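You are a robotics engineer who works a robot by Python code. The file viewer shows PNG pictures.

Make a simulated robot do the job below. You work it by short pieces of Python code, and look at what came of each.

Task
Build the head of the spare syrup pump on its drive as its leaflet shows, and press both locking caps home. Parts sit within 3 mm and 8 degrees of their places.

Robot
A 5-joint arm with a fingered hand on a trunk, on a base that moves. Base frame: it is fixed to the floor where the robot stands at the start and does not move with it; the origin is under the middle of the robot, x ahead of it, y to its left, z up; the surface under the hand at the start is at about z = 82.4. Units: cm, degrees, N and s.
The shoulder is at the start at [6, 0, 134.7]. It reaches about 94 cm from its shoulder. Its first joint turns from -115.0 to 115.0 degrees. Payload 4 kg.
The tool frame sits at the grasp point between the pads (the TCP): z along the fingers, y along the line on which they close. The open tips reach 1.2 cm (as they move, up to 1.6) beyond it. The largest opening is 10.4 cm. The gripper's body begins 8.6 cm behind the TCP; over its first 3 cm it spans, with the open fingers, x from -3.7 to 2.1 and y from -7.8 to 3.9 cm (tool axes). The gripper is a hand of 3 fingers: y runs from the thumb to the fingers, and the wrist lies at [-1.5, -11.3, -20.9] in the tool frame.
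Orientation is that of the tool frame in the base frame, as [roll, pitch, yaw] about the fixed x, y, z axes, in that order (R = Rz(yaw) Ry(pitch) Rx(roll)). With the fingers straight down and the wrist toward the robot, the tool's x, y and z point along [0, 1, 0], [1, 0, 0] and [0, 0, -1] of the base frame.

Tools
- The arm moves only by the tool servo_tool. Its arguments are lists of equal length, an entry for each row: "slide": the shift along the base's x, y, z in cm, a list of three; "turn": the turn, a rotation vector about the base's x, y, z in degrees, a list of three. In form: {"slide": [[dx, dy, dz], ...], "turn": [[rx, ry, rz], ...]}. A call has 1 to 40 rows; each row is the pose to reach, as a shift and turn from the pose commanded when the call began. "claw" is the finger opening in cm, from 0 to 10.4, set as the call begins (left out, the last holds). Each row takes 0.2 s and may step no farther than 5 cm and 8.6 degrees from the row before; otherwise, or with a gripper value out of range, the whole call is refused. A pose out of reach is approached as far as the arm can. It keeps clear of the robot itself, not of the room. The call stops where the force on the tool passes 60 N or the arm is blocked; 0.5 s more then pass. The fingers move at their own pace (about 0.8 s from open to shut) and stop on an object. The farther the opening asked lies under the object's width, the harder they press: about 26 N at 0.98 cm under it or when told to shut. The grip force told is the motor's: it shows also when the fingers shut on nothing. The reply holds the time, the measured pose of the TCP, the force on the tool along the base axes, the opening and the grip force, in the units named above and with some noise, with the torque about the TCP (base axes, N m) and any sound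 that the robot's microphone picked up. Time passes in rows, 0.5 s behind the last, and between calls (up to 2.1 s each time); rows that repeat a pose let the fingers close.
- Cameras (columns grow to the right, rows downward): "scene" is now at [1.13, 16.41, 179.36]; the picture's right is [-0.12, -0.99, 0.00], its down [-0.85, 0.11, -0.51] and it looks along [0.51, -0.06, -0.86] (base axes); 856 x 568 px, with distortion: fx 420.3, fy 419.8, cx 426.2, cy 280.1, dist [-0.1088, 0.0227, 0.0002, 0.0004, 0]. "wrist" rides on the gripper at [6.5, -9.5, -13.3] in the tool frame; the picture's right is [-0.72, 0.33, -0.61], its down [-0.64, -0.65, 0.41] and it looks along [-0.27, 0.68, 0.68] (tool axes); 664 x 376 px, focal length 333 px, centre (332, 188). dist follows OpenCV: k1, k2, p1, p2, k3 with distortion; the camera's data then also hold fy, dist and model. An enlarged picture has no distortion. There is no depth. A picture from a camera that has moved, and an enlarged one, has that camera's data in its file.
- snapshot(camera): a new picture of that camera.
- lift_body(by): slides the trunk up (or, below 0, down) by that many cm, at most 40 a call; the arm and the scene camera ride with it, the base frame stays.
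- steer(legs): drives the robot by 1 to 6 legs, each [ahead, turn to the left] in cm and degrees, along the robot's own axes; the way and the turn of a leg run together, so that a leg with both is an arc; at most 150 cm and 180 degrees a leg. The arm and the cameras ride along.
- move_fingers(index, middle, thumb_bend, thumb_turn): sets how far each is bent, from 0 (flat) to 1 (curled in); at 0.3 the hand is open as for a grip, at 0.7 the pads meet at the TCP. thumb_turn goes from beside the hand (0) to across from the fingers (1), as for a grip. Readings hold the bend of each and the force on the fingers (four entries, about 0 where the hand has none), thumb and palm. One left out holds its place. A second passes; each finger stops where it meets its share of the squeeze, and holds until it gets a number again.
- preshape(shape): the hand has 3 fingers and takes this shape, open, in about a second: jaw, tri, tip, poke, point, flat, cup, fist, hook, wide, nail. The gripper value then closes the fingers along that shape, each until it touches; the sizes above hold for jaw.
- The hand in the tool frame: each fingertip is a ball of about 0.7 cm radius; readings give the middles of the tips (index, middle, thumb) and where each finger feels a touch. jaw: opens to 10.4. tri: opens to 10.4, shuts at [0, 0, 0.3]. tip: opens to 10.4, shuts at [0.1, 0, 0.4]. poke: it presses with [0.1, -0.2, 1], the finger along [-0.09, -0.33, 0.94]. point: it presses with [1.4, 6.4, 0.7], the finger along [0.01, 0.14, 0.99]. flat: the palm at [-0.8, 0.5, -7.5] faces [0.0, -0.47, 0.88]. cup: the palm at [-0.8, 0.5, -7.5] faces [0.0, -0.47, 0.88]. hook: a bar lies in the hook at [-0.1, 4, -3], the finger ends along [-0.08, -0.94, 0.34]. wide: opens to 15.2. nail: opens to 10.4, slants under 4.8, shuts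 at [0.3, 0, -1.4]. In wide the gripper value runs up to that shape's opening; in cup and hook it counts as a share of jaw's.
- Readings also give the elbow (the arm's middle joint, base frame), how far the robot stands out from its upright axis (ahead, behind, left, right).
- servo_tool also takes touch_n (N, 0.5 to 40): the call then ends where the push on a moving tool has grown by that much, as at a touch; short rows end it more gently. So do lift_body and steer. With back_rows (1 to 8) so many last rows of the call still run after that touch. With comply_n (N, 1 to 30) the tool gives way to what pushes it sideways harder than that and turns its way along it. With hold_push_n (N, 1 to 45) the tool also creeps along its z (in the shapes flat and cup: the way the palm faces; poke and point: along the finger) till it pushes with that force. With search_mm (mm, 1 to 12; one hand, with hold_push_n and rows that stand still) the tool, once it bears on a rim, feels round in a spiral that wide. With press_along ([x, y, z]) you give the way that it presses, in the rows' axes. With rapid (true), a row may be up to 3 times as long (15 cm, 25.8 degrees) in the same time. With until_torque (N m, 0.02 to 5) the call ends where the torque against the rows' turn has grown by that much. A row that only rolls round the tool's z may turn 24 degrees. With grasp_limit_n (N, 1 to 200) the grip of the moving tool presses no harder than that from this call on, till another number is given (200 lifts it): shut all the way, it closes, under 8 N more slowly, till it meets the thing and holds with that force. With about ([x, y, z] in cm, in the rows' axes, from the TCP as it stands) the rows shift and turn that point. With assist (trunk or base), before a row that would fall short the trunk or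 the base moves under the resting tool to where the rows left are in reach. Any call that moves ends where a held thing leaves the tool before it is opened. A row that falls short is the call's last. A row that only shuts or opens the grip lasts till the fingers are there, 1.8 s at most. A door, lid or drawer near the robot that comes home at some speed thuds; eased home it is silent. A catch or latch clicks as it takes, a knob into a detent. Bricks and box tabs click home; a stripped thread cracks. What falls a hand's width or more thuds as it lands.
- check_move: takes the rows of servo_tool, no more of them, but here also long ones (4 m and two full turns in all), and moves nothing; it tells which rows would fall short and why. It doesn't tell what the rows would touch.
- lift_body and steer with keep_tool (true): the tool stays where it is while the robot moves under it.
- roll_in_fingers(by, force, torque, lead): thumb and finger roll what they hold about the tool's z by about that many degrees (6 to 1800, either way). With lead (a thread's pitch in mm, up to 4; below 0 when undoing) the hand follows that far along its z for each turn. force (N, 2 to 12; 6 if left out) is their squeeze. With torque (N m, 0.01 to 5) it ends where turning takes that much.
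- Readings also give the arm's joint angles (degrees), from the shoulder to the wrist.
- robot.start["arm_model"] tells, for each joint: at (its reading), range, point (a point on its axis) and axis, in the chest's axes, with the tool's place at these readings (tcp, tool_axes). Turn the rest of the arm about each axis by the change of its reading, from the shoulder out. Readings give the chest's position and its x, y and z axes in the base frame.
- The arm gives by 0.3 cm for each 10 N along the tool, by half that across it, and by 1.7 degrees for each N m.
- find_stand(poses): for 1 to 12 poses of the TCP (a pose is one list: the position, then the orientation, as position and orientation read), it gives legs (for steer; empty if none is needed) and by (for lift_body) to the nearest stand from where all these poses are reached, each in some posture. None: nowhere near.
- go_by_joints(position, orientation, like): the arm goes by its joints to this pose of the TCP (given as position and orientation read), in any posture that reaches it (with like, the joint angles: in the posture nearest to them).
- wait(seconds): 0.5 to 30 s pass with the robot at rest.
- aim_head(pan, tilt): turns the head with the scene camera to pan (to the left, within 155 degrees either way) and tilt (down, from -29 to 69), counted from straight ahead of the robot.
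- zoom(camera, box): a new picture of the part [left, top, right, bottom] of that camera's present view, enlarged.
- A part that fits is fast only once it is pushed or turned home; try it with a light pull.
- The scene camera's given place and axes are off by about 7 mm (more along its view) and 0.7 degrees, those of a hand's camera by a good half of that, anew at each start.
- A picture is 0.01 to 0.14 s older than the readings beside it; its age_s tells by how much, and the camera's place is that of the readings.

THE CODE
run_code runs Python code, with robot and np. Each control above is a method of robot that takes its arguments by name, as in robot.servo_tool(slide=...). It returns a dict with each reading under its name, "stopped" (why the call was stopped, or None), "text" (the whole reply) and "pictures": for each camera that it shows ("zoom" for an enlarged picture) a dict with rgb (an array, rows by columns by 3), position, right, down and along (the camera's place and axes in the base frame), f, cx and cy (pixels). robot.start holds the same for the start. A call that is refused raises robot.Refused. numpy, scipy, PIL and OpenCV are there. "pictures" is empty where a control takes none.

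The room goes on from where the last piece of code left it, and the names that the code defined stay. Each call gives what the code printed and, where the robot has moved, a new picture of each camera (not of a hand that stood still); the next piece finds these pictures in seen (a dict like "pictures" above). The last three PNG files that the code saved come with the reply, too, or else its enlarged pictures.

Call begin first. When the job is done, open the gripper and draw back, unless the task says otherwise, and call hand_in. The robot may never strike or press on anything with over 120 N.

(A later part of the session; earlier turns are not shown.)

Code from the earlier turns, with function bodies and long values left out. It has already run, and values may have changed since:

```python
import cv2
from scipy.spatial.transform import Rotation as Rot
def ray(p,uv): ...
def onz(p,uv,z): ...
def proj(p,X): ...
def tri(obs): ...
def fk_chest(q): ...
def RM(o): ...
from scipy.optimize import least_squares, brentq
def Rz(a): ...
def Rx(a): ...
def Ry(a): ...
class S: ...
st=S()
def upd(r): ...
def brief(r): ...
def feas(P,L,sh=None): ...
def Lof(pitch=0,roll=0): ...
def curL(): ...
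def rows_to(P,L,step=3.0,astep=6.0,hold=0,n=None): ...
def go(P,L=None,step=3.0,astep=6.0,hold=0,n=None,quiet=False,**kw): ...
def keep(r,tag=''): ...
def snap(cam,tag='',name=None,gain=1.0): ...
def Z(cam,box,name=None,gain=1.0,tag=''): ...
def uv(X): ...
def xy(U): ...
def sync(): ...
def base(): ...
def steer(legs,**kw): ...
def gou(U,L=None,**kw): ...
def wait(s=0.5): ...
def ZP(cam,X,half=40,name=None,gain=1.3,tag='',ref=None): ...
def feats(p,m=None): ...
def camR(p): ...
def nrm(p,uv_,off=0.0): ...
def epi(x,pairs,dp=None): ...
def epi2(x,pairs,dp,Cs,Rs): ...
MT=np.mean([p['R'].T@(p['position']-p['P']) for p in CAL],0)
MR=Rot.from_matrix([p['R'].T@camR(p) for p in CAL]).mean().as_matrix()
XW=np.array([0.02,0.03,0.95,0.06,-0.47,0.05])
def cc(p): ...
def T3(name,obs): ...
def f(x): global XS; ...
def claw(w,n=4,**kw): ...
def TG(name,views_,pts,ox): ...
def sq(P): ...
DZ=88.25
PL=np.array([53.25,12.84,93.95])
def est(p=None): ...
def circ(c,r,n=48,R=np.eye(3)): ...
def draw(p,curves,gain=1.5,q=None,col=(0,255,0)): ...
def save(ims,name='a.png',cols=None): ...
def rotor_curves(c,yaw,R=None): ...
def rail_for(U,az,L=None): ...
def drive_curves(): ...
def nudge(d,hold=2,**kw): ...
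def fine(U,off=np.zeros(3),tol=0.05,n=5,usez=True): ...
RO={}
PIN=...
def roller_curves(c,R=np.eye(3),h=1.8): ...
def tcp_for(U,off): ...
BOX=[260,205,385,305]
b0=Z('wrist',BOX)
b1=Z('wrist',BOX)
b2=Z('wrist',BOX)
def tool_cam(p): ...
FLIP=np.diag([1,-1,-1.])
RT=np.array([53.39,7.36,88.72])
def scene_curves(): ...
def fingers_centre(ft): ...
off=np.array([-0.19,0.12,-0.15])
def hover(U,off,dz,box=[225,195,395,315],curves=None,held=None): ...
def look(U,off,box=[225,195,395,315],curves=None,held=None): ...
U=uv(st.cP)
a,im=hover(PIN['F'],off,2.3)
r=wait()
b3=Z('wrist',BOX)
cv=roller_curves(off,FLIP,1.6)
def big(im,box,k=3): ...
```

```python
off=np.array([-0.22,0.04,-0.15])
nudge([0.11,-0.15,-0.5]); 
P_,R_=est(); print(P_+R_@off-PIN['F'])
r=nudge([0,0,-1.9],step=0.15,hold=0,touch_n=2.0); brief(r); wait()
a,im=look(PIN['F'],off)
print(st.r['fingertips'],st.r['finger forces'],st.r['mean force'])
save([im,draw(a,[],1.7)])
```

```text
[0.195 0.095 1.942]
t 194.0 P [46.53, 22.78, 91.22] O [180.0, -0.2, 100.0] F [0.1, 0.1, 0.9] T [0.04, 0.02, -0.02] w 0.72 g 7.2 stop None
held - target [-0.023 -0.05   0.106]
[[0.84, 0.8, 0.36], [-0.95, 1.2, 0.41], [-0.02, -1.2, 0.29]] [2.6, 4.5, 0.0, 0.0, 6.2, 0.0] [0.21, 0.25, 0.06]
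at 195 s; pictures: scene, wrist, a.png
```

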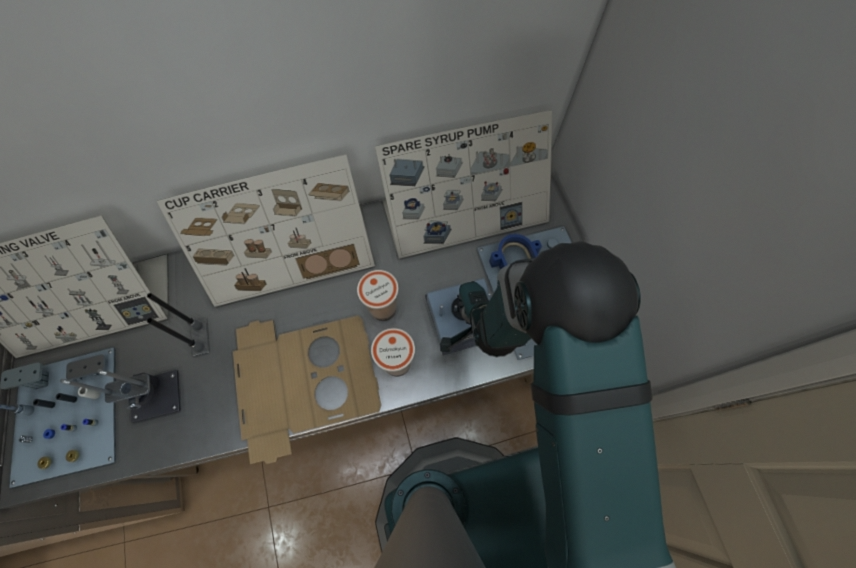

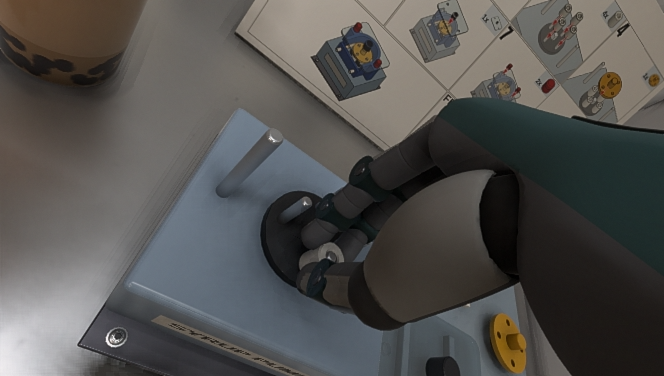

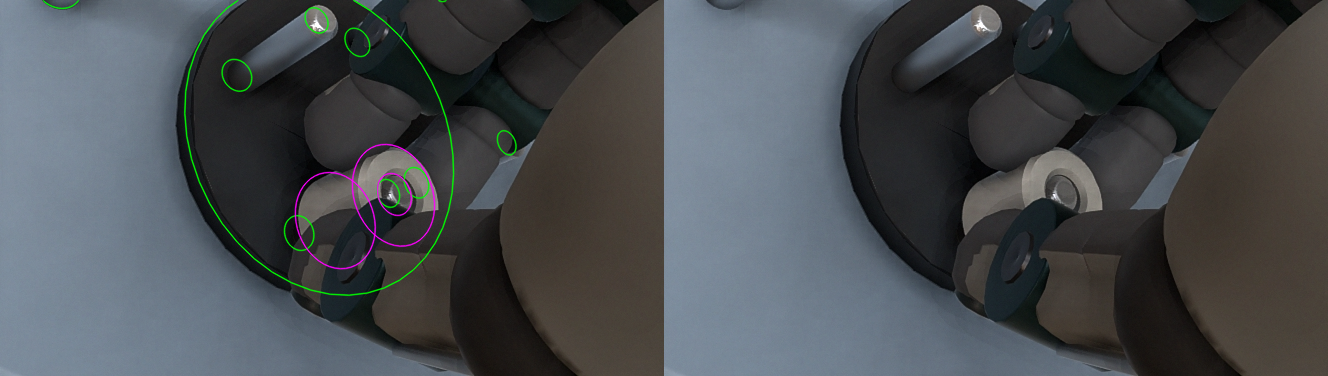

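```python
r=claw(1.9,4); brief(r); print(r['finger forces'])
nudge([0,0,3.5],step=0.7,hold=0); U=uv(st.cP); gou([U[0],U[1],98.5],hold=1)
chk=ZP('wrist',xy([53.4,7.3,90]),90)
T=tcp_for(RO[2],[0,0.15,-0.2])
gou([T[0],T[1],98.5],claw=2.3)
gou(T+[0,0,2.5],step=2,hold=2); wait()
P_,R_=est(); print(P_-T-[0,0,2.5])
a=Z('wrist',[200,190,400,330])
save([draw(chk,[],1.6),draw(a,[c for k in (2,3,4) for c in roller_curves(RO[k],h=1.6)],1.7)])
```

```text
t 196.3 P [46.55, 22.74, 91.21] O [180.0, -0.2, 99.9] F [-0.3, 0.2, -0.1] T [0.02, 0.02, 0.01] w 1.77 g 0.1 stop None
[0.0, 0.1, 0.0, 0.0, 0.1, 0.0]
uv [51.568  7.686 98.84 ] az -7.3 F [-0.152 -0.476  0.9  ] w 1.77 g 0.0 stop None t 198.8
uv [ 51.269 -21.075  98.73 ] az -35.3 F [ 0.191 -0.061 -0.6  ] w 2.13 g 0.1 stop None t 201.3
uv [ 51.099 -21.084  86.88 ] az -35.3 F [ 0.079  1.234 -0.7  ] w 2.13 g 0.2 stop None t 203.0
[-0.027  0.214  0.098]
at 204 s; pictures: scene, wrist, a.png
```

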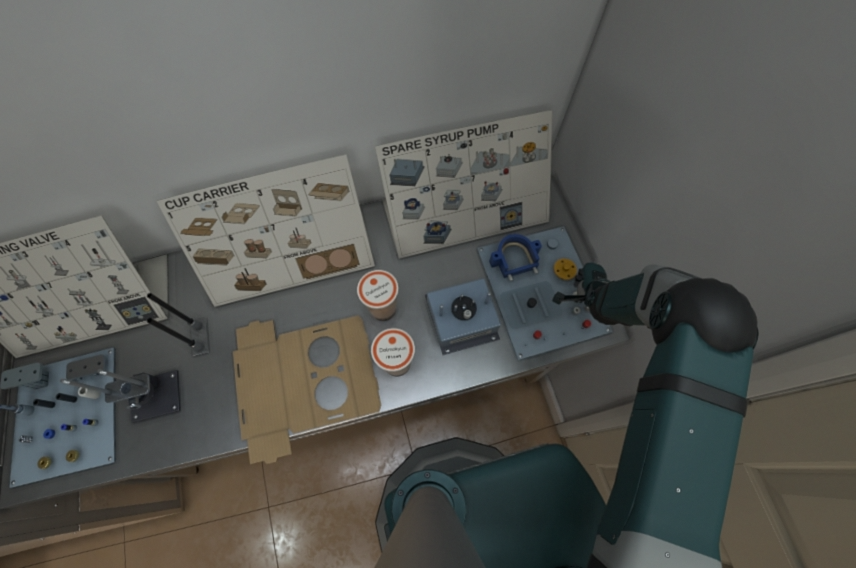

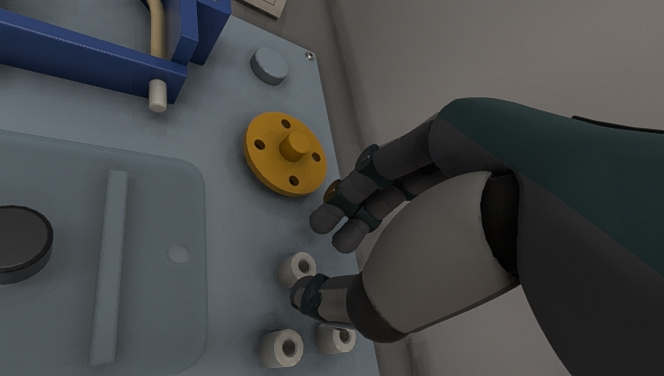

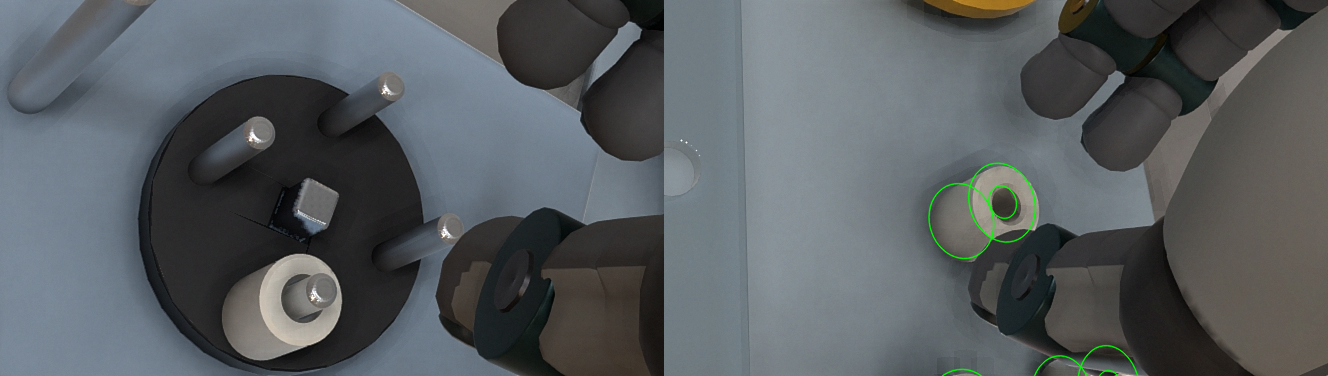

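```python
def bore_centre(p,guess,q,z):
    """centre of the dark bore near guess (3D, in q's frame), put on the plane z"""
    g=cv2.GaussianBlur(p['rgb'].astype(np.float32).mean(2),(0,0),1.2); c=proj(q,guess)
    s=q['f']/((guess-q['position'])@q['along'])
    yy,xx=np.mgrid[:g.shape[0],:g.shape[1]]; near=np.hypot(xx-c[0],yy-c[1])<0.75*s
    hi=np.percentile(g[near],85); m=(g<0.68*hi).astype(np.uint8)
    m=cv2.morphologyEx(m,cv2.MORPH_OPEN,np.ones((5,5),np.uint8))
    n,lab,stt,cen=cv2.connectedComponentsWithStats(m)
    best=min([i for i in range(1,n) if 0.08*s*s<stt[i,4]<0.5*s*s],key=lambda i:np.hypot(*(cen[i]-c)),default=None)
    if best is None: return None
    cn=max(cv2.findContours((lab==best).astype(np.uint8),cv2.RETR_EXTERNAL,cv2.CHAIN_APPROX_NONE)[0],key=len)
    e=cv2.fitEllipse(cv2.convexHull(cn))
    return onz(q,e[0],z)
print('test',bore_centre(b0,np.array([-0.05,0.1,-0.1]),tool_cam(b0),-0.07), bore_centre(a,RO[2],cc(a),84.36)-RO[2])
nudge([0.03,-0.2,0]); nudge([0,0,-2.55],step=0.6,touch_n=3); wait()
P_,R_=est(); print(P_-T, R_.T@(RO[2]-P_))
b=Z('wrist',BOX); zt=(R_.T@(RO[2]-P_))[2]
bc=bore_centre(b,np.array([0,0.1,zt]),tool_cam(b),zt+0.06); print(bc,st.r['fingertips'])
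save([draw(b,roller_curves(np.array([0.03,0.12,zt]),FLIP,1.6),1.7,q=tool_cam(b))])
```

```text
test [-0.175  0.149 -0.07 ] [-0.061 -0.114 -0.06 ]
[ 0.063  0.052 -0.015] [-0.079  0.129 -0.215]
[-0.108  0.13  -0.155] [[0.89, 1.95, 0.47], [-0.74, 1.92, 0.39], [-0.05, -1.88, 0.26]]
at 206 s; pictures: scene, wrist, a.png
```

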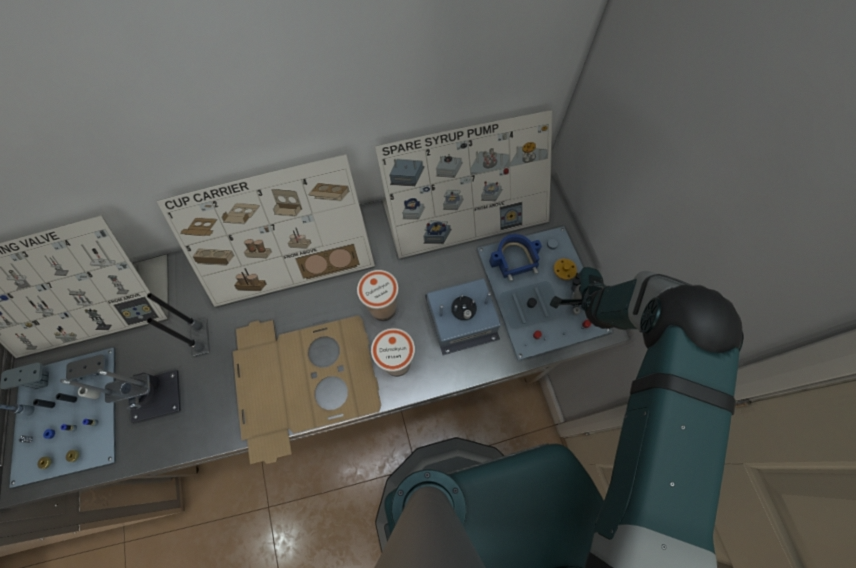

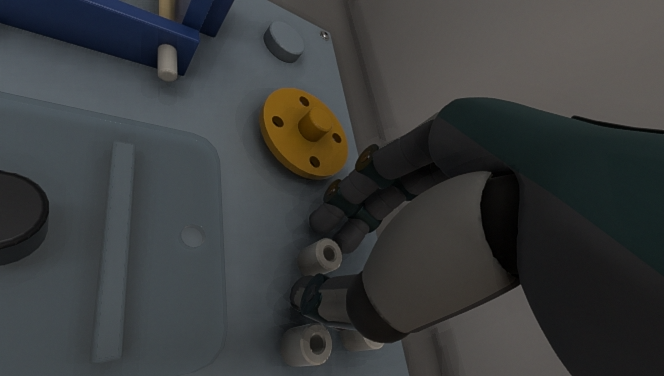

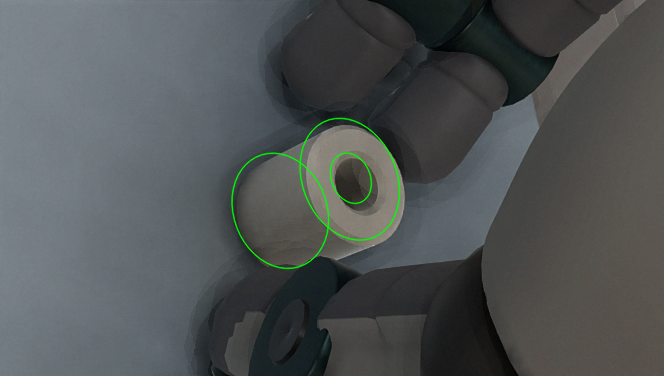

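```python
from scipy.ndimage import map_coordinates
def edgefit(p,q,model,x0,prior,rng=(10,6,3),sig=1.0,minmag=1.0,chan=None):
    """model(x)-> list of (points Nx3); searches the strongest edge along the normals"""
    img=p['rgb'].astype(np.float32); g=cv2.GaussianBlur(img.mean(2) if chan is None else img@np.array(chan,np.float32),(0,0),sig)
    x=np.array(x0,float)
    for rg in rng:
        pts=[];nr=[];pol=[]
        for c,po in model(x):
            u=proj(q,c); t=np.gradient(u,axis=0); t/=np.linalg.norm(t,axis=1,keepdims=True)
            pts.append(u); nr.append(np.c_[t[:,1],-t[:,0]]); pol.append(np.full(len(u),po))
        pts=np.vstack(pts);nr=np.vstack(nr);pol=np.concatenate(pol)
        s=np.arange(-rg-1,rg+1.01,0.25)
        sm=pts[:,None,:]+s[None,:,None]*nr[:,None,:]
        v=map_coordinates(g,[sm[...,1],sm[...,0]],order=1,mode='nearest'); d=np.gradient(v,0.25,axis=1)
        d=np.where(pol[:,None]==0,np.abs(d),d*pol[:,None]); d[:,:4]=0;d[:,-4:]=0
        k=d.argmax(1); mag=d.max(1); tg=pts+s[k][:,None]*nr
        ok=(mag>minmag)&(tg[:,0]>2)&(tg[:,1]>2)&(tg[:,0]<g.shape[1]-3)&(tg[:,1]<g.shape[0]-3)
        def f(y):
            u=np.vstack([proj(q,c) for c,_ in model(y)])
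            return np.r_[(((u-tg)*nr).sum(1))[ok],(y-np.array(x0))/np.array(prior)]
        res=least_squares(f,x,loss='cauchy',f_scale=1.0); x=res.x
    return x,tg[ok],np.median(np.abs(res.fun[:ok.sum()]))
def arc(c,r,a0,a1,R=np.eye(3),n=30):
    a=np.radians(np.linspace(a0,a1,n)); return np.array(c)+r*np.c_[np.cos(a),np.sin(a),0*a]@R.T
def dots(im,pts,col=(255,255,0)):
    for t in pts: cv2.circle(im,(int(round(t[0])),int(round(t[1]))),1,col,-1)
    return im
def held_roller(b,zt,g0):
    q=tool_cam(b)
    def model(x):
        c=np.array([x[0],x[1],zt]); cb=c+[x[2],x[3],1.5]
        return [(arc(c,0.72,95,215),0),(arc(c+[0,0,.08],0.33,-20,190),0),(arc(cb,0.79,-25,45),0)]
    x,tg,e=edgefit(b,q,model,[g0[0],g0[1],0,0],[0.1,0.1,0.03,0.03],rng=(9,5,3))
    im=dots(draw(b,[c for c,_ in model(x)],2.0,q=q),tg)
    print('held fit',x,'res',round(e,2),len(tg))
    return x,im
x_,im1=held_roller(b,zt,bc)
d=R_@np.array([-0.14,0,0]); nudge(d); wait()
r=claw(0,3,grasp_limit_n=6); brief(r); print(r['fingertips'],r['finger forces'])
nudge([0,0,3],step=0.6); r=wait(); fc=fingers_centre(r['fingertips']); print(r['gripper_width'],r['fingertips'],r['finger forces'],fc)
b2=Z('wrist',BOX); x_,im2=held_roller(b2,zt,fc[0])
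save([big(i,(200,90,440,290)) for i in (im1,im2)])
```

```text
held fit [-0.127  0.17   0.091 -0.149] res 0.57 89
t 208.7 P [55.09, -4.88, 84.15] O [-180.0, -0.1, 72.1] F [0.6, -0.5, 0.6] T [0.0, 0.03, -0.01] w 0.81 g 4.3 stop None
[[0.96, 1.17, 0.38], [-0.81, 1.1, 0.26], [-0.09, -1.05, 0.33]] [3.1, 1.1, 0.0, 0.1, 4.4, 0.0]
0.71 [[0.96, 1.17, 0.38], [-0.81, 1.1, 0.26], [-0.11, -1.04, 0.32]] [4.5, 1.9, 0.0, 0.0, 5.6, 0.0] (array([0.111, 0.217]), np.float64(1.2762124035916045))
held fit [-0.064  0.344  0.03  -0.238] res 0.6 89
at 211 s; pictures: scene, wrist, a.png
```

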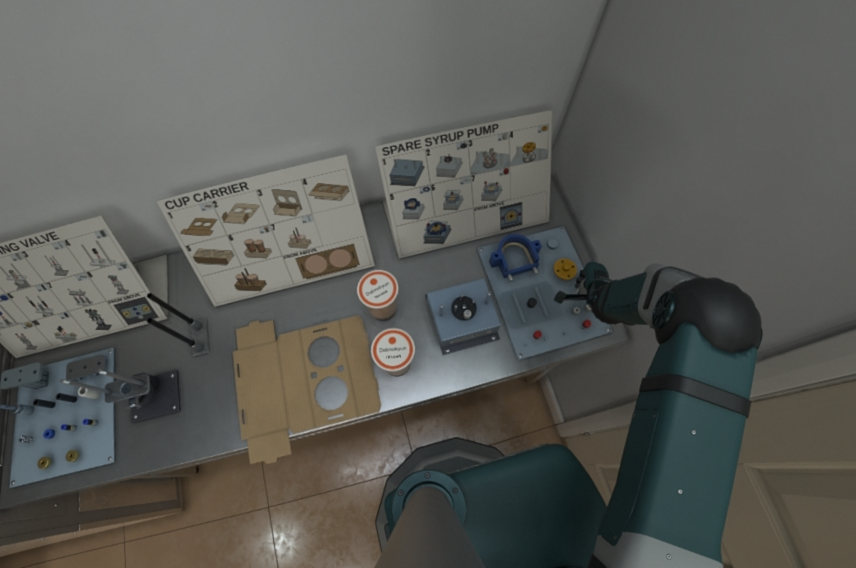

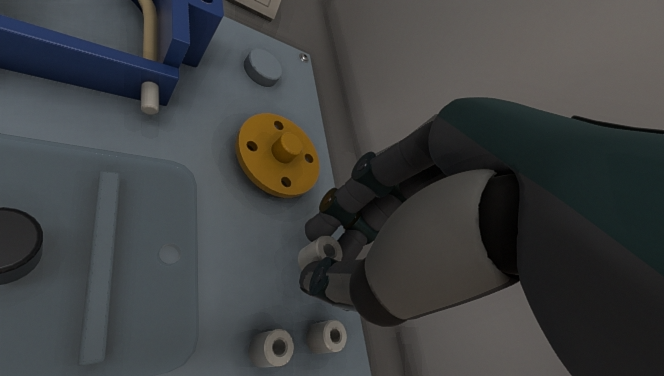

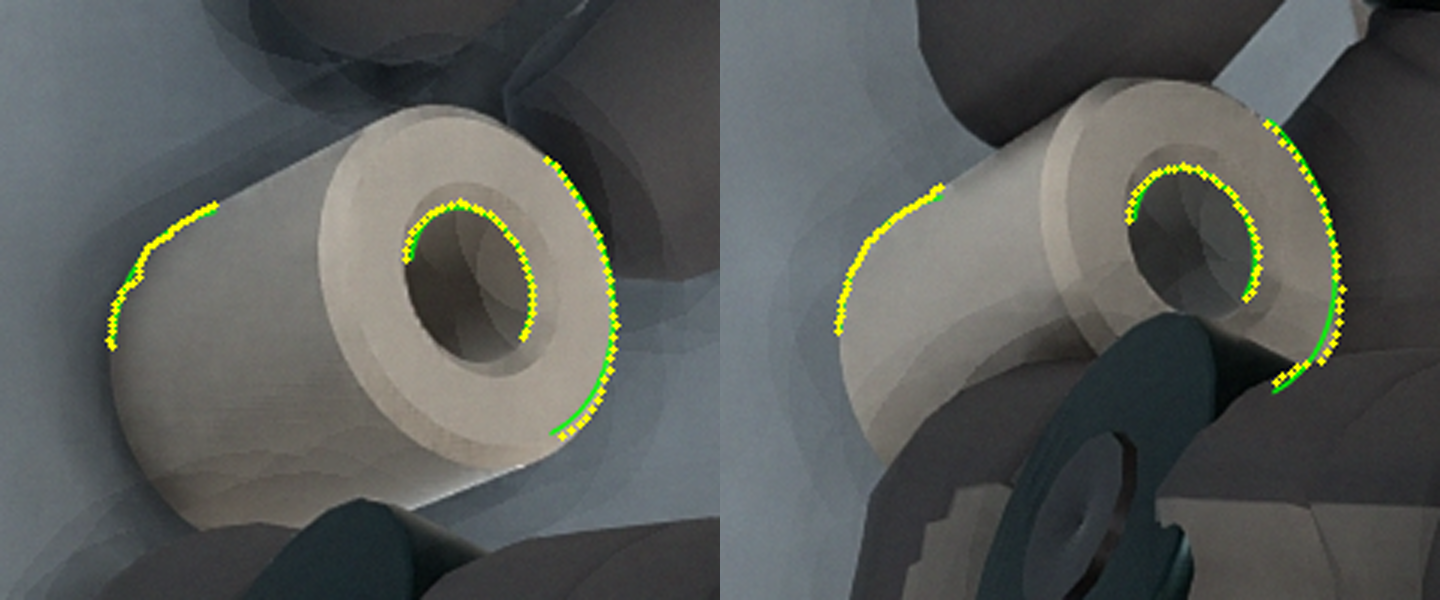

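```python
def held_roller(b,zt,g0):
    q=tool_cam(b)
    def model(x):
        c=np.array([x[0],x[1],zt]); cb=c+[x[2],x[3],1.7]
        return [(arc(c,0.73,95,195),0),(arc(c+[0,0,.08],0.335,-20,180),0),(arc(cb,0.79,-25,45),0)]
    x,tg,e=edgefit(b,q,model,[g0[0],g0[1],0,0],[0.1,0.1,0.03,0.03],rng=(10,5,3))
    im=dots(draw(b,[c for c,_ in model(x)],2.0,q=q),tg)
    print('held fit',x,'res',round(e,2),len(tg))
    return x,im
def roller_curves(c,R=np.eye(3),h=1.8): return [circ(c,0.73,R=R),circ(c,0.33,R=R),circ(c-R[:,2]*1.7,0.79,R=R)]
zt=-0.35
U=uv(st.cP); gou([U[0],U[1],98.5])
off=np.array([-0.03,0.14,zt])
gou(tcp_for(PIN['L'],off)+[0,0,7.2])
a,im=hover(PIN['L'],off,2.3)
b2=Z('wrist',BOX); fc=fingers_centre(st.r['fingertips']); print(fc,st.r['gripper_width'],st.r['finger forces']); x_,im2=held_roller(b2,zt,[0,0.2])
save([im,draw(a,[],1.7),big(im2,(200,100,420,225))])
```

```text
uv [ 50.84  -21.599  98.39 ] az -35.9 F [0.156 0.16  0.   ] w 0.7 g 6.1 stop None t 212.0
uv [53.022  9.447 98.31 ] az -5.1 F [ 0.663  0.103 -0.1  ] w 0.59 g 6.2 stop None t 214.6
uv [53.358  9.644 93.4  ] az -4.9 F [-0.918  0.083 -0.5  ] w 0.59 g 5.9 stop None t 217.1
held - target [0.153 0.171 2.436]
(array([0.108, 0.214]), np.float64(1.2907273550346419)) 0.59 [4.7, 1.8, 0.0, 0.0, 5.6, 0.0]
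held fit [ 0.016  0.205 -0.033 -0.076] res 0.5 90
at 218 s; pictures: scene, wrist, a.png
```

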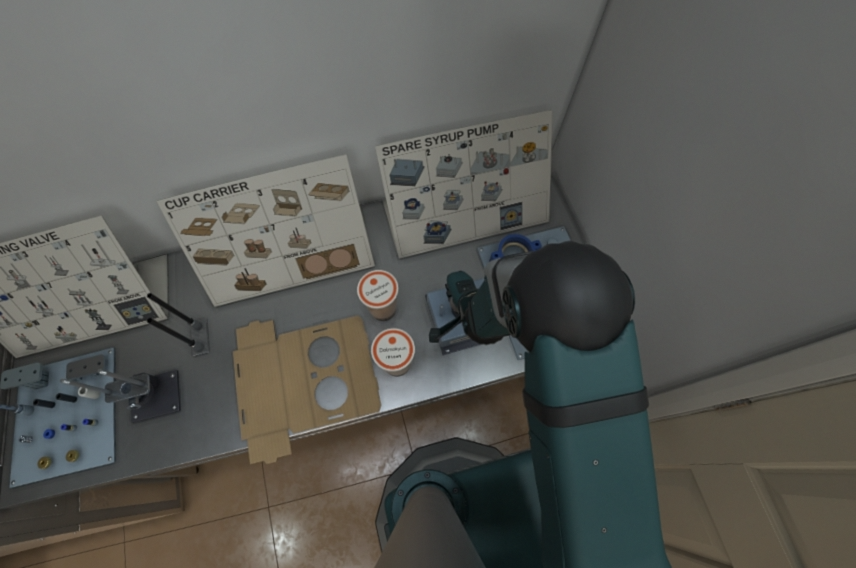

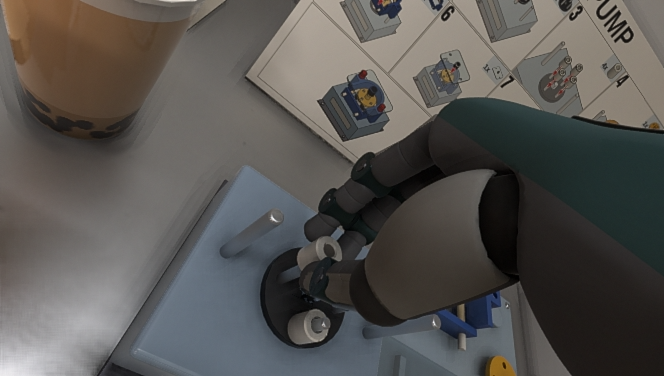

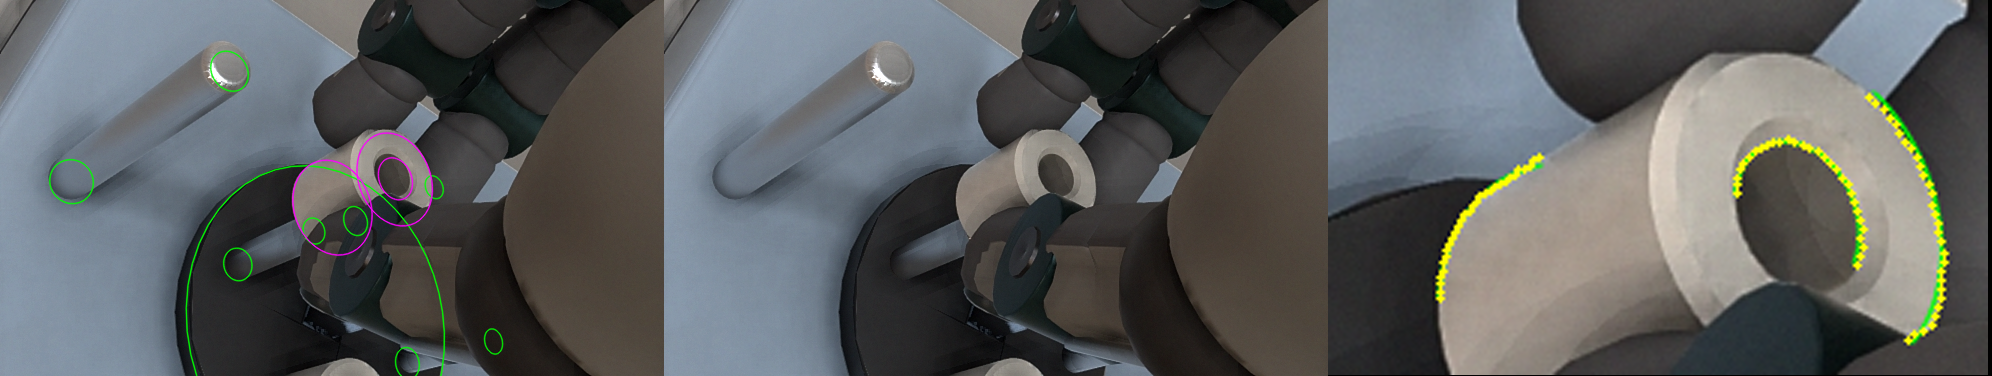

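```python
nudge([-0.10,-0.15,-0.35]); 
P_,R_=est(); print(P_+R_@off-PIN['L'])
r=nudge([0,0,-1.9],step=0.15,hold=0,touch_n=2.0); brief(r); wait()
a,im=look(PIN['L'],off)
print(st.r['fingertips'],st.r['finger forces'],st.r['mean force'])
save([im,draw(a,[],1.7)])
```

```text
[ 0.103 -0.034  2.234]
t 221.3 P [47.67, 25.23, 91.14] O [179.9, 0.0, 102.6] F [0.0, -0.2, 0.8] T [-0.01, -0.05, 0.01] w 0.59 g 6.2 stop None
held - target [-0.09  -0.02   0.196]
[[0.85, 1.27, 0.35], [-0.9, 1.02, 0.42], [-0.1, -1.06, 0.3]] [4.7, 2.4, 0.0, 0.0, 5.5, 0.0] [-0.12, 0.08, 0.45]
at 222 s; pictures: scene, wrist, a.png
```

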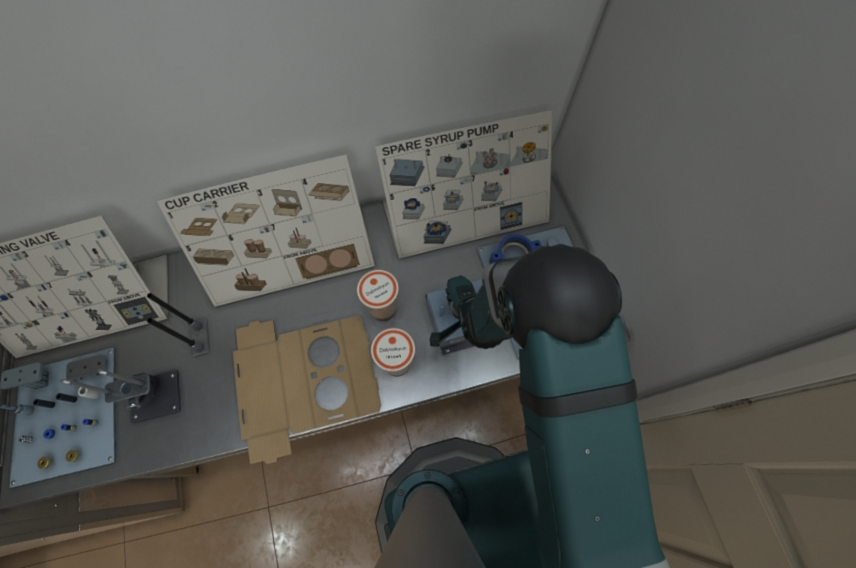

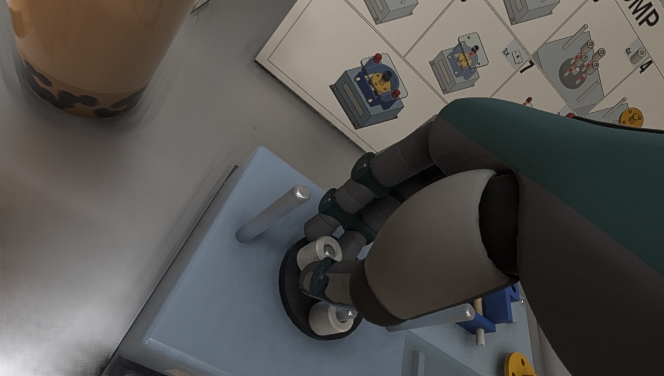

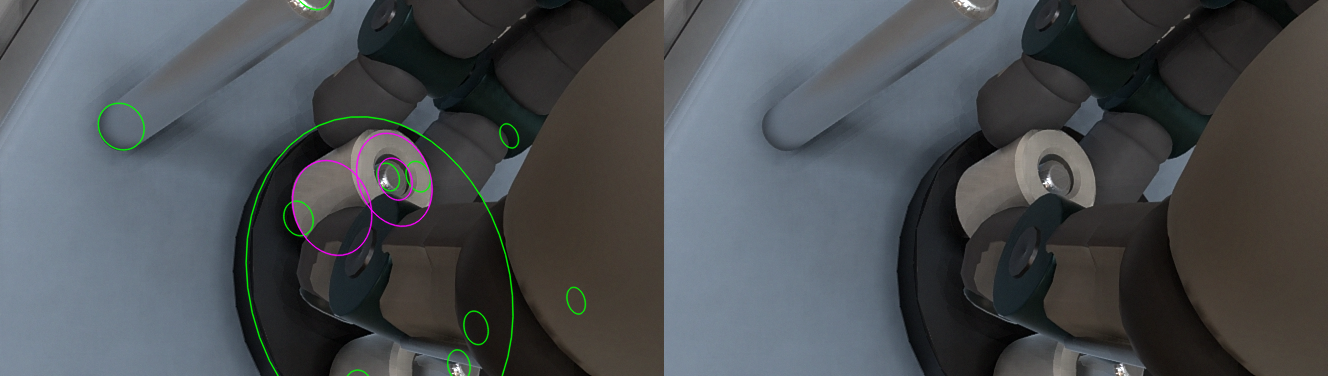

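```python
def release_small(w=1.9):
    r=claw(w,4); print('release',r['gripper_width'],r['finger forces'])
    nudge([0,0,3.5],step=0.7,hold=0); U=uv(st.cP); gou([U[0],U[1],98.5],hold=1)
    return ZP('wrist',xy([53.4,7.3,90]),90)
def pick_roller(X):
    want=np.array([0.0,0.15,-0.2]); T=tcp_for(X,want)
    gou([T[0],T[1],98.5],claw=2.3)
    gou(T+[0,0,2.2],step=2,hold=2); wait()
    P_,R_=est(); a=Z('wrist',[200,190,400,330]); bc=bore_centre(a,X,cc(a),X[2]-0.06)
    e=T+[0,0,2.2]-P_
    if bc is not None and np.linalg.norm(bc-X)<0.4: e[:2]+=0.7*(bc-X)[:2]
    print('corr',e); nudge(e)
    r=nudge([0,0,-2.2],step=0.6,touch_n=3); wait()
    if r['stopped']: print(r['stopped']); return None
    P_,R_=est(); g=R_.T@(X-P_); zt=(g[2]+want[2])/2
    b=Z('wrist',BOX); x,im1=held_roller(b,zt,g)
    d=np.array([x[0]-want[0],x[1]-want[1],0]); print('centre',g,d)
    if np.linalg.norm(d)>0.4: return None
    if np.linalg.norm(d)>0.05: nudge(R_@d); wait()
    r=claw(0,3,grasp_limit_n=6); wait()
    nudge([0,0,3],step=0.6); r=wait(); fc=fingers_centre(r['fingertips']); print(r['gripper_width'],r['fingertips'],r['finger forces'],fc)
    b2=Z('wrist',BOX); x,im2=held_roller(b2,zt,fc[0])
    return zt,x,[big(i,(200,100,420,225)) for i in (im1,im2)]
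chk=release_small()
out=pick_roller(RO[4])
save([draw(chk,[],1.6)]+out[2])
```

```text
release 1.81 [0.0, 0.2, 0.1, 0.0, 0.0, 0.0]
uv [53.098  9.454 98.72 ] az -5.1 F [-0.732  0.338  0.5  ] w 1.81 g 0.2 stop None t 225.7
uv [ 47.663 -23.199  98.8  ] az -39.0 F [-0.225  0.282  0.7  ] w 2.07 g 0.1 stop None t 228.6
uv [ 47.377 -23.307  86.64 ] az -39.2 F [0.251 0.13  0.   ] w 2.07 g 0.1 stop None t 230.6
corr [-0.059 -0.132 -0.26 ]
held fit [-0.149  0.289  0.029 -0.032] res 0.49 90
centre [-0.04   0.101 -0.193] [-0.149  0.139  0.   ]
0.54 [[0.88, 1.01, 0.52], [-0.97, 0.98, 0.42], [-0.14, -1.23, 0.26]] [4.1, 1.8, 0.0, 0.1, 5.7, 0.1] (array([-0.03 ,  0.072]), np.float64(1.306793723190688))
held fit [-0.137  0.225 -0.03  -0.091] res 0.43 90
at 239 s; pictures: scene, wrist, a.png
```

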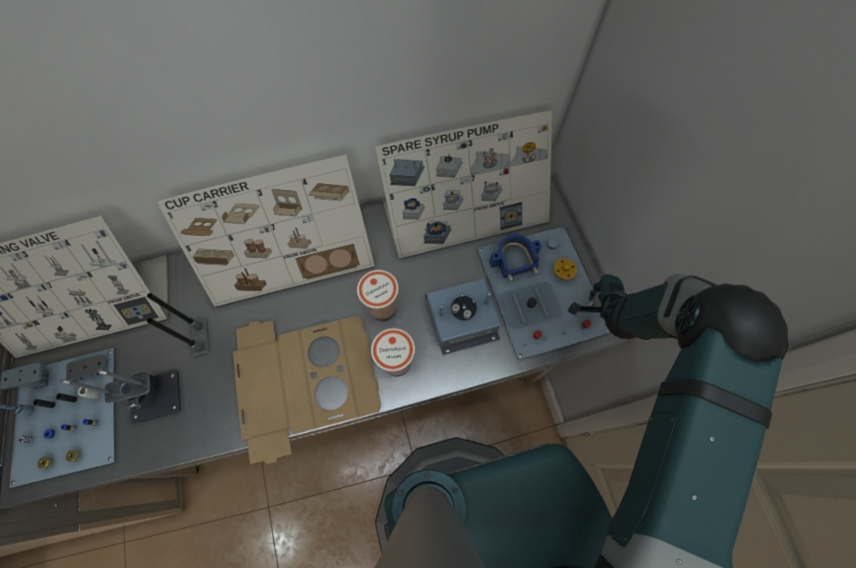

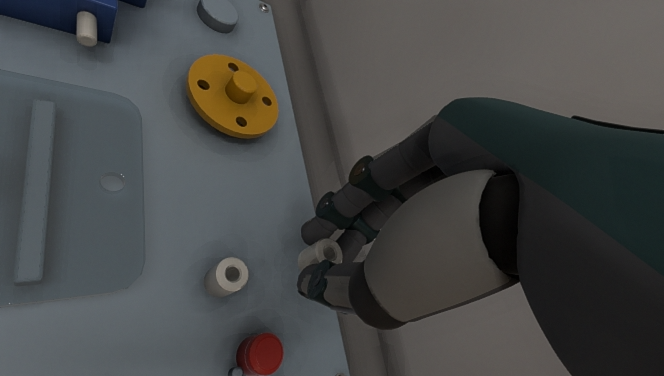

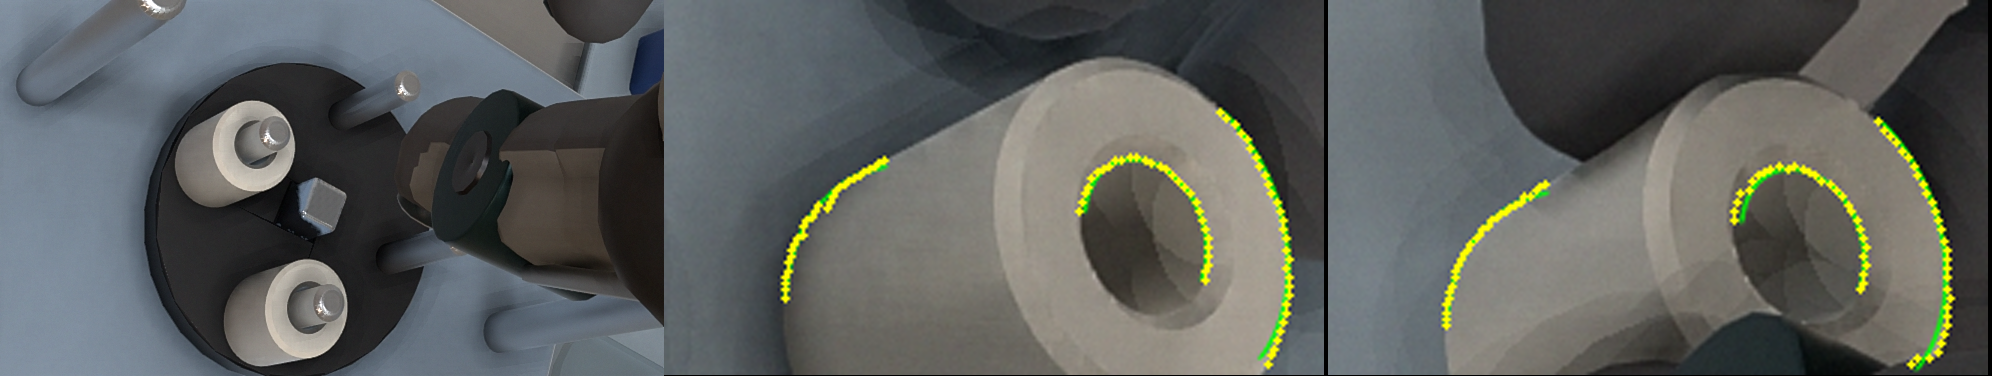

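```python
for k in RO: RO[k][2]=84.56
zt=-0.38
U=uv(st.cP); gou([U[0],U[1],98.5])
off=np.array([-0.08,0.03,zt])
gou(tcp_for(PIN['R'],off)+[0,0,7.2])
a,im=hover(PIN['R'],off,2.3)
b2=Z('wrist',BOX); fc=fingers_centre(st.r['fingertips']); print(fc,st.r['gripper_width'],st.r['finger forces']); x_,im2=held_roller(b2,zt,[-0.04,0.08])
save([im,draw(a,[],1.7),big(im2,(200,100,420,225))])
```

```text
uv [ 47.098 -23.324  98.38 ] az -39.4 F [0.563 0.45  0.7  ] w 0.53 g 5.9 stop None t 240.1
uv [53.454  5.572 98.2  ] az -9.3 F [ 0.537  0.039 -0.2  ] w 0.37 g 5.7 stop None t 243.0
uv [53.549  5.636 93.46 ] az -9.3 F [0.282 0.225 0.3  ] w 0.45 g 5.9 stop None t 245.5
held - target [0.167 0.315 2.396]
(array([0.057, 0.037]), np.float64(1.2945309790020993)) 0.46 [6.2, 2.8, 0.0, 0.0, 7.3, 0.0]
held fit [-0.056  0.047 -0.06  -0.055] res 0.38 86
at 246 s; pictures: scene, wrist, a.png
```

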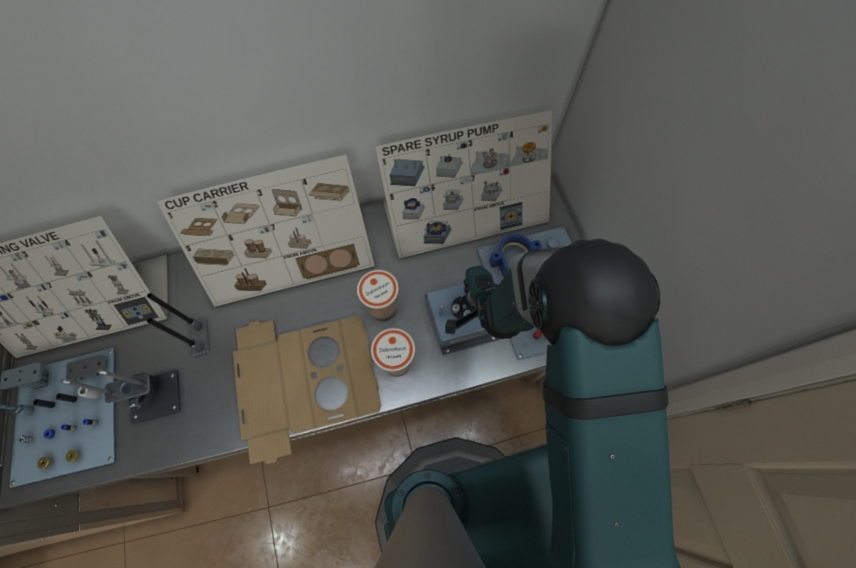

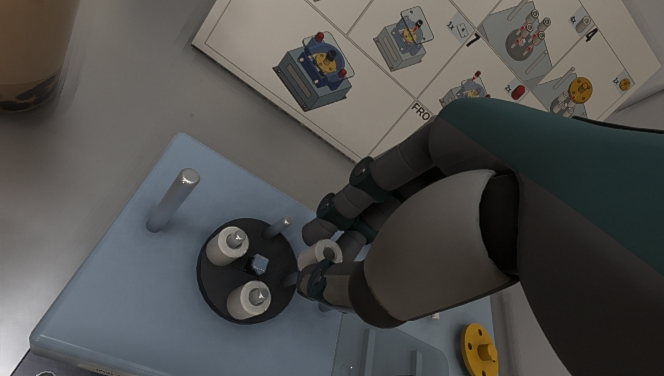

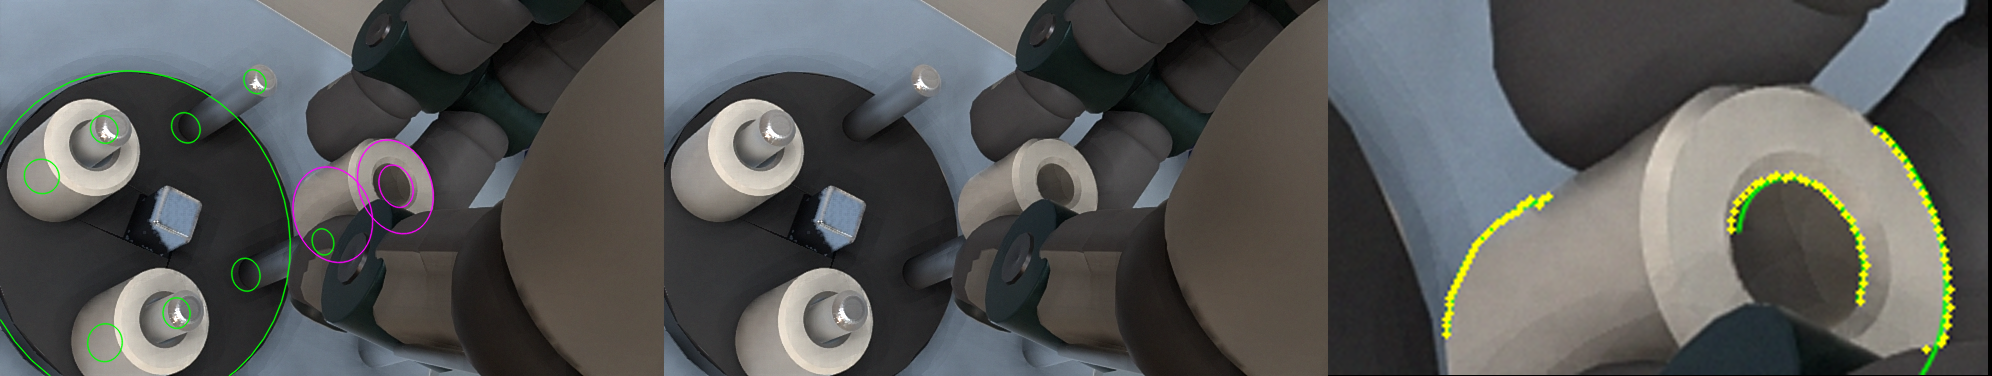

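```python
nudge([-0.09,-0.31,-0.35]); wait()
a0,im0=look(PIN['R'],off)
r=nudge([0,0,-1.9],step=0.15,hold=0,touch_n=2.0); brief(r); wait()
a,im=look(PIN['R'],off)
print(st.r['fingertips'],st.r['finger forces'],st.r['mean force'])
save([im0,im,draw(a,[],1.7)])
```

```text
held - target [ 0.026 -0.004  1.958]
t 250.4 P [49.31, 21.29, 91.17] O [179.8, -0.2, 97.9] F [-0.2, -0.2, 0.2] T [0.02, -0.02, -0.02] w 0.46 g 6.6 stop None
held - target [-0.009 -0.034  0.22 ]
[[0.9, 1.02, 0.52], [-0.88, 0.93, 0.22], [-0.03, -1.19, 0.28]] [6.2, 2.7, 0.0, 0.0, 7.2, 0.1] [-0.13, 0.11, 0.29]
at 251 s; pictures: scene, wrist, a.png
```

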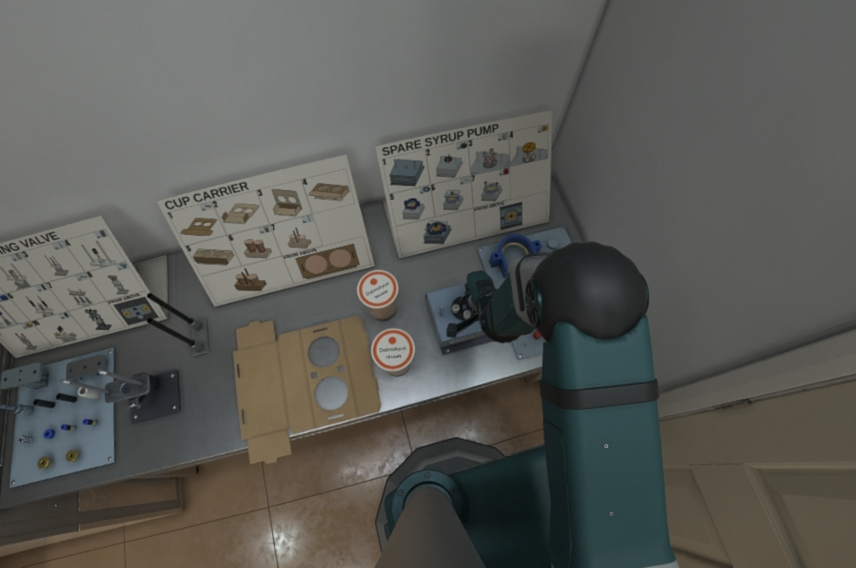

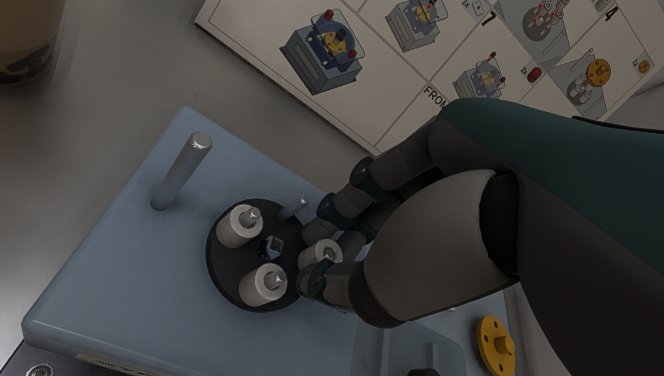

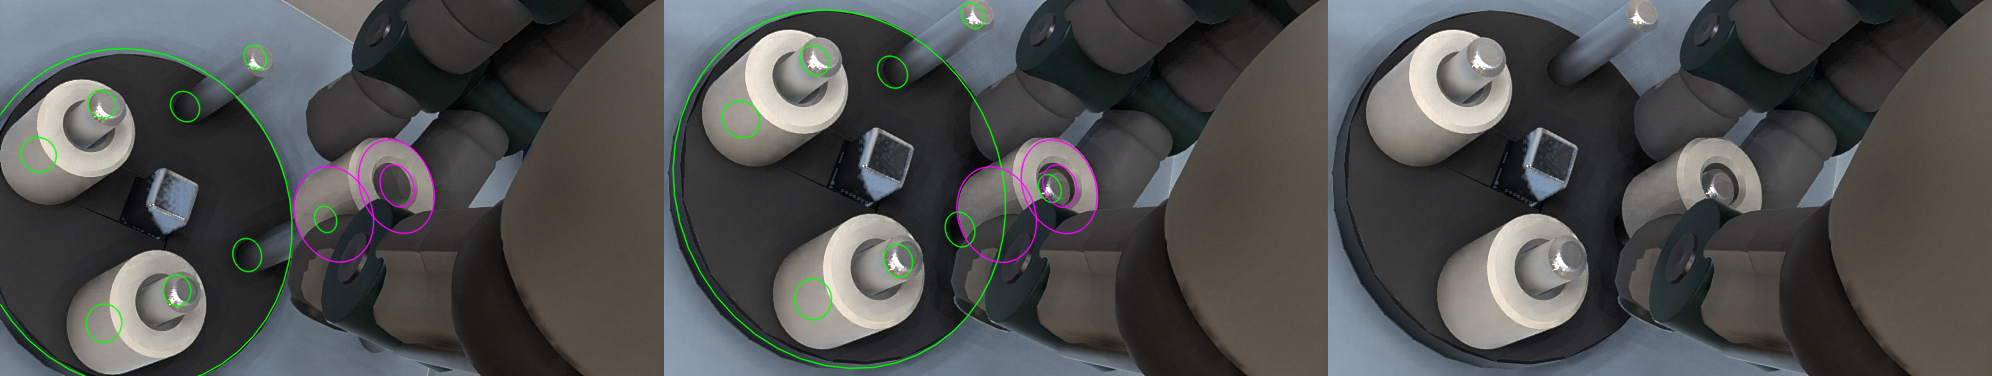

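```python
chk=release_small()
out=pick_roller(RO[3])
zt,x_,ims=out
save([draw(chk,[],1.6)]+ims,'b.png')
U=uv(st.cP); gou([U[0],U[1],98.5])
off=np.array([x_[0]+0.7*x_[2],x_[1]+0.7*x_[3],zt])
gou(tcp_for(PIN['B'],off)+[0,0,7.2])
a,im=hover(PIN['B'],off,2.3)
b2=Z('wrist',BOX); fc=fingers_centre(st.r['fingertips']); print(fc,st.r['gripper_width'],st.r['finger forces']); x_,im2=held_roller(b2,zt,x_[:2]); print(off)
save([im,draw(a,[],1.7),big(im2,(200,100,420,225))])
```

```text
release 1.99 [0.0, 0.0, 0.0, 0.0, 0.0, 0.0]
uv [53.428  5.391 98.68 ] az -9.5 F [ 0.286 -0.091  0.6  ] w 1.99 g 0.0 stop None t 255.0
uv [ 47.517 -19.678  98.58 ] az -36.4 F [-0.065  0.126  0.5  ] w 2.28 g 0.1 stop None t 258.0
uv [ 47.221 -19.552  86.7  ] az -36.3 F [ 0.286 -0.091  0.3  ] w 2.28 g 0.0 stop None t 259.7
corr [ 0.1   -0.323 -0.142]
held fit [-0.016 -0.148  0.002 -0.003] res 0.44 90
centre [ 0.043 -0.086 -0.088] [-0.016 -0.298  0.   ]
0.66 [[0.85, 0.74, 0.35], [-0.81, 1.07, 0.42], [-0.02, -1.28, 0.38]] [3.7, 4.2, 0.0, 0.1, 6.4, 0.0] (array([-0.164, -0.021]), np.float64(1.2675824829373474))
held fit [-0.143 -0.05   0.019 -0.038] res 0.49 86
uv [ 47.161 -19.806  98.66 ] az -36.6 F [-0.225  0.282  0.1  ] w 0.67 g 5.7 stop None t 269.5
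uv [55.652  7.82  98.5  ] az -6.6 F [-0.488  1.101  0.   ] w 0.66 g 4.3 stop None t 272.6
uv [55.759  7.891 93.58 ] az -6.5 F [ 0.099 -0.347  0.2  ] w 0.5 g 4.2 stop None t 275.1
held - target [0.171 0.334 2.442]
(array([-0.173,  0.069]), np.float64(1.319313424803341)) 0.5 [2.6, 3.0, 0.1, 0.0, 4.5, 0.0]
held fit [-0.149 -0.049 -0.028 -0.026] res 0.46 85
[-0.13  -0.076 -0.144]
at 276 s; pictures: scene, wrist, b.png, a.png
```

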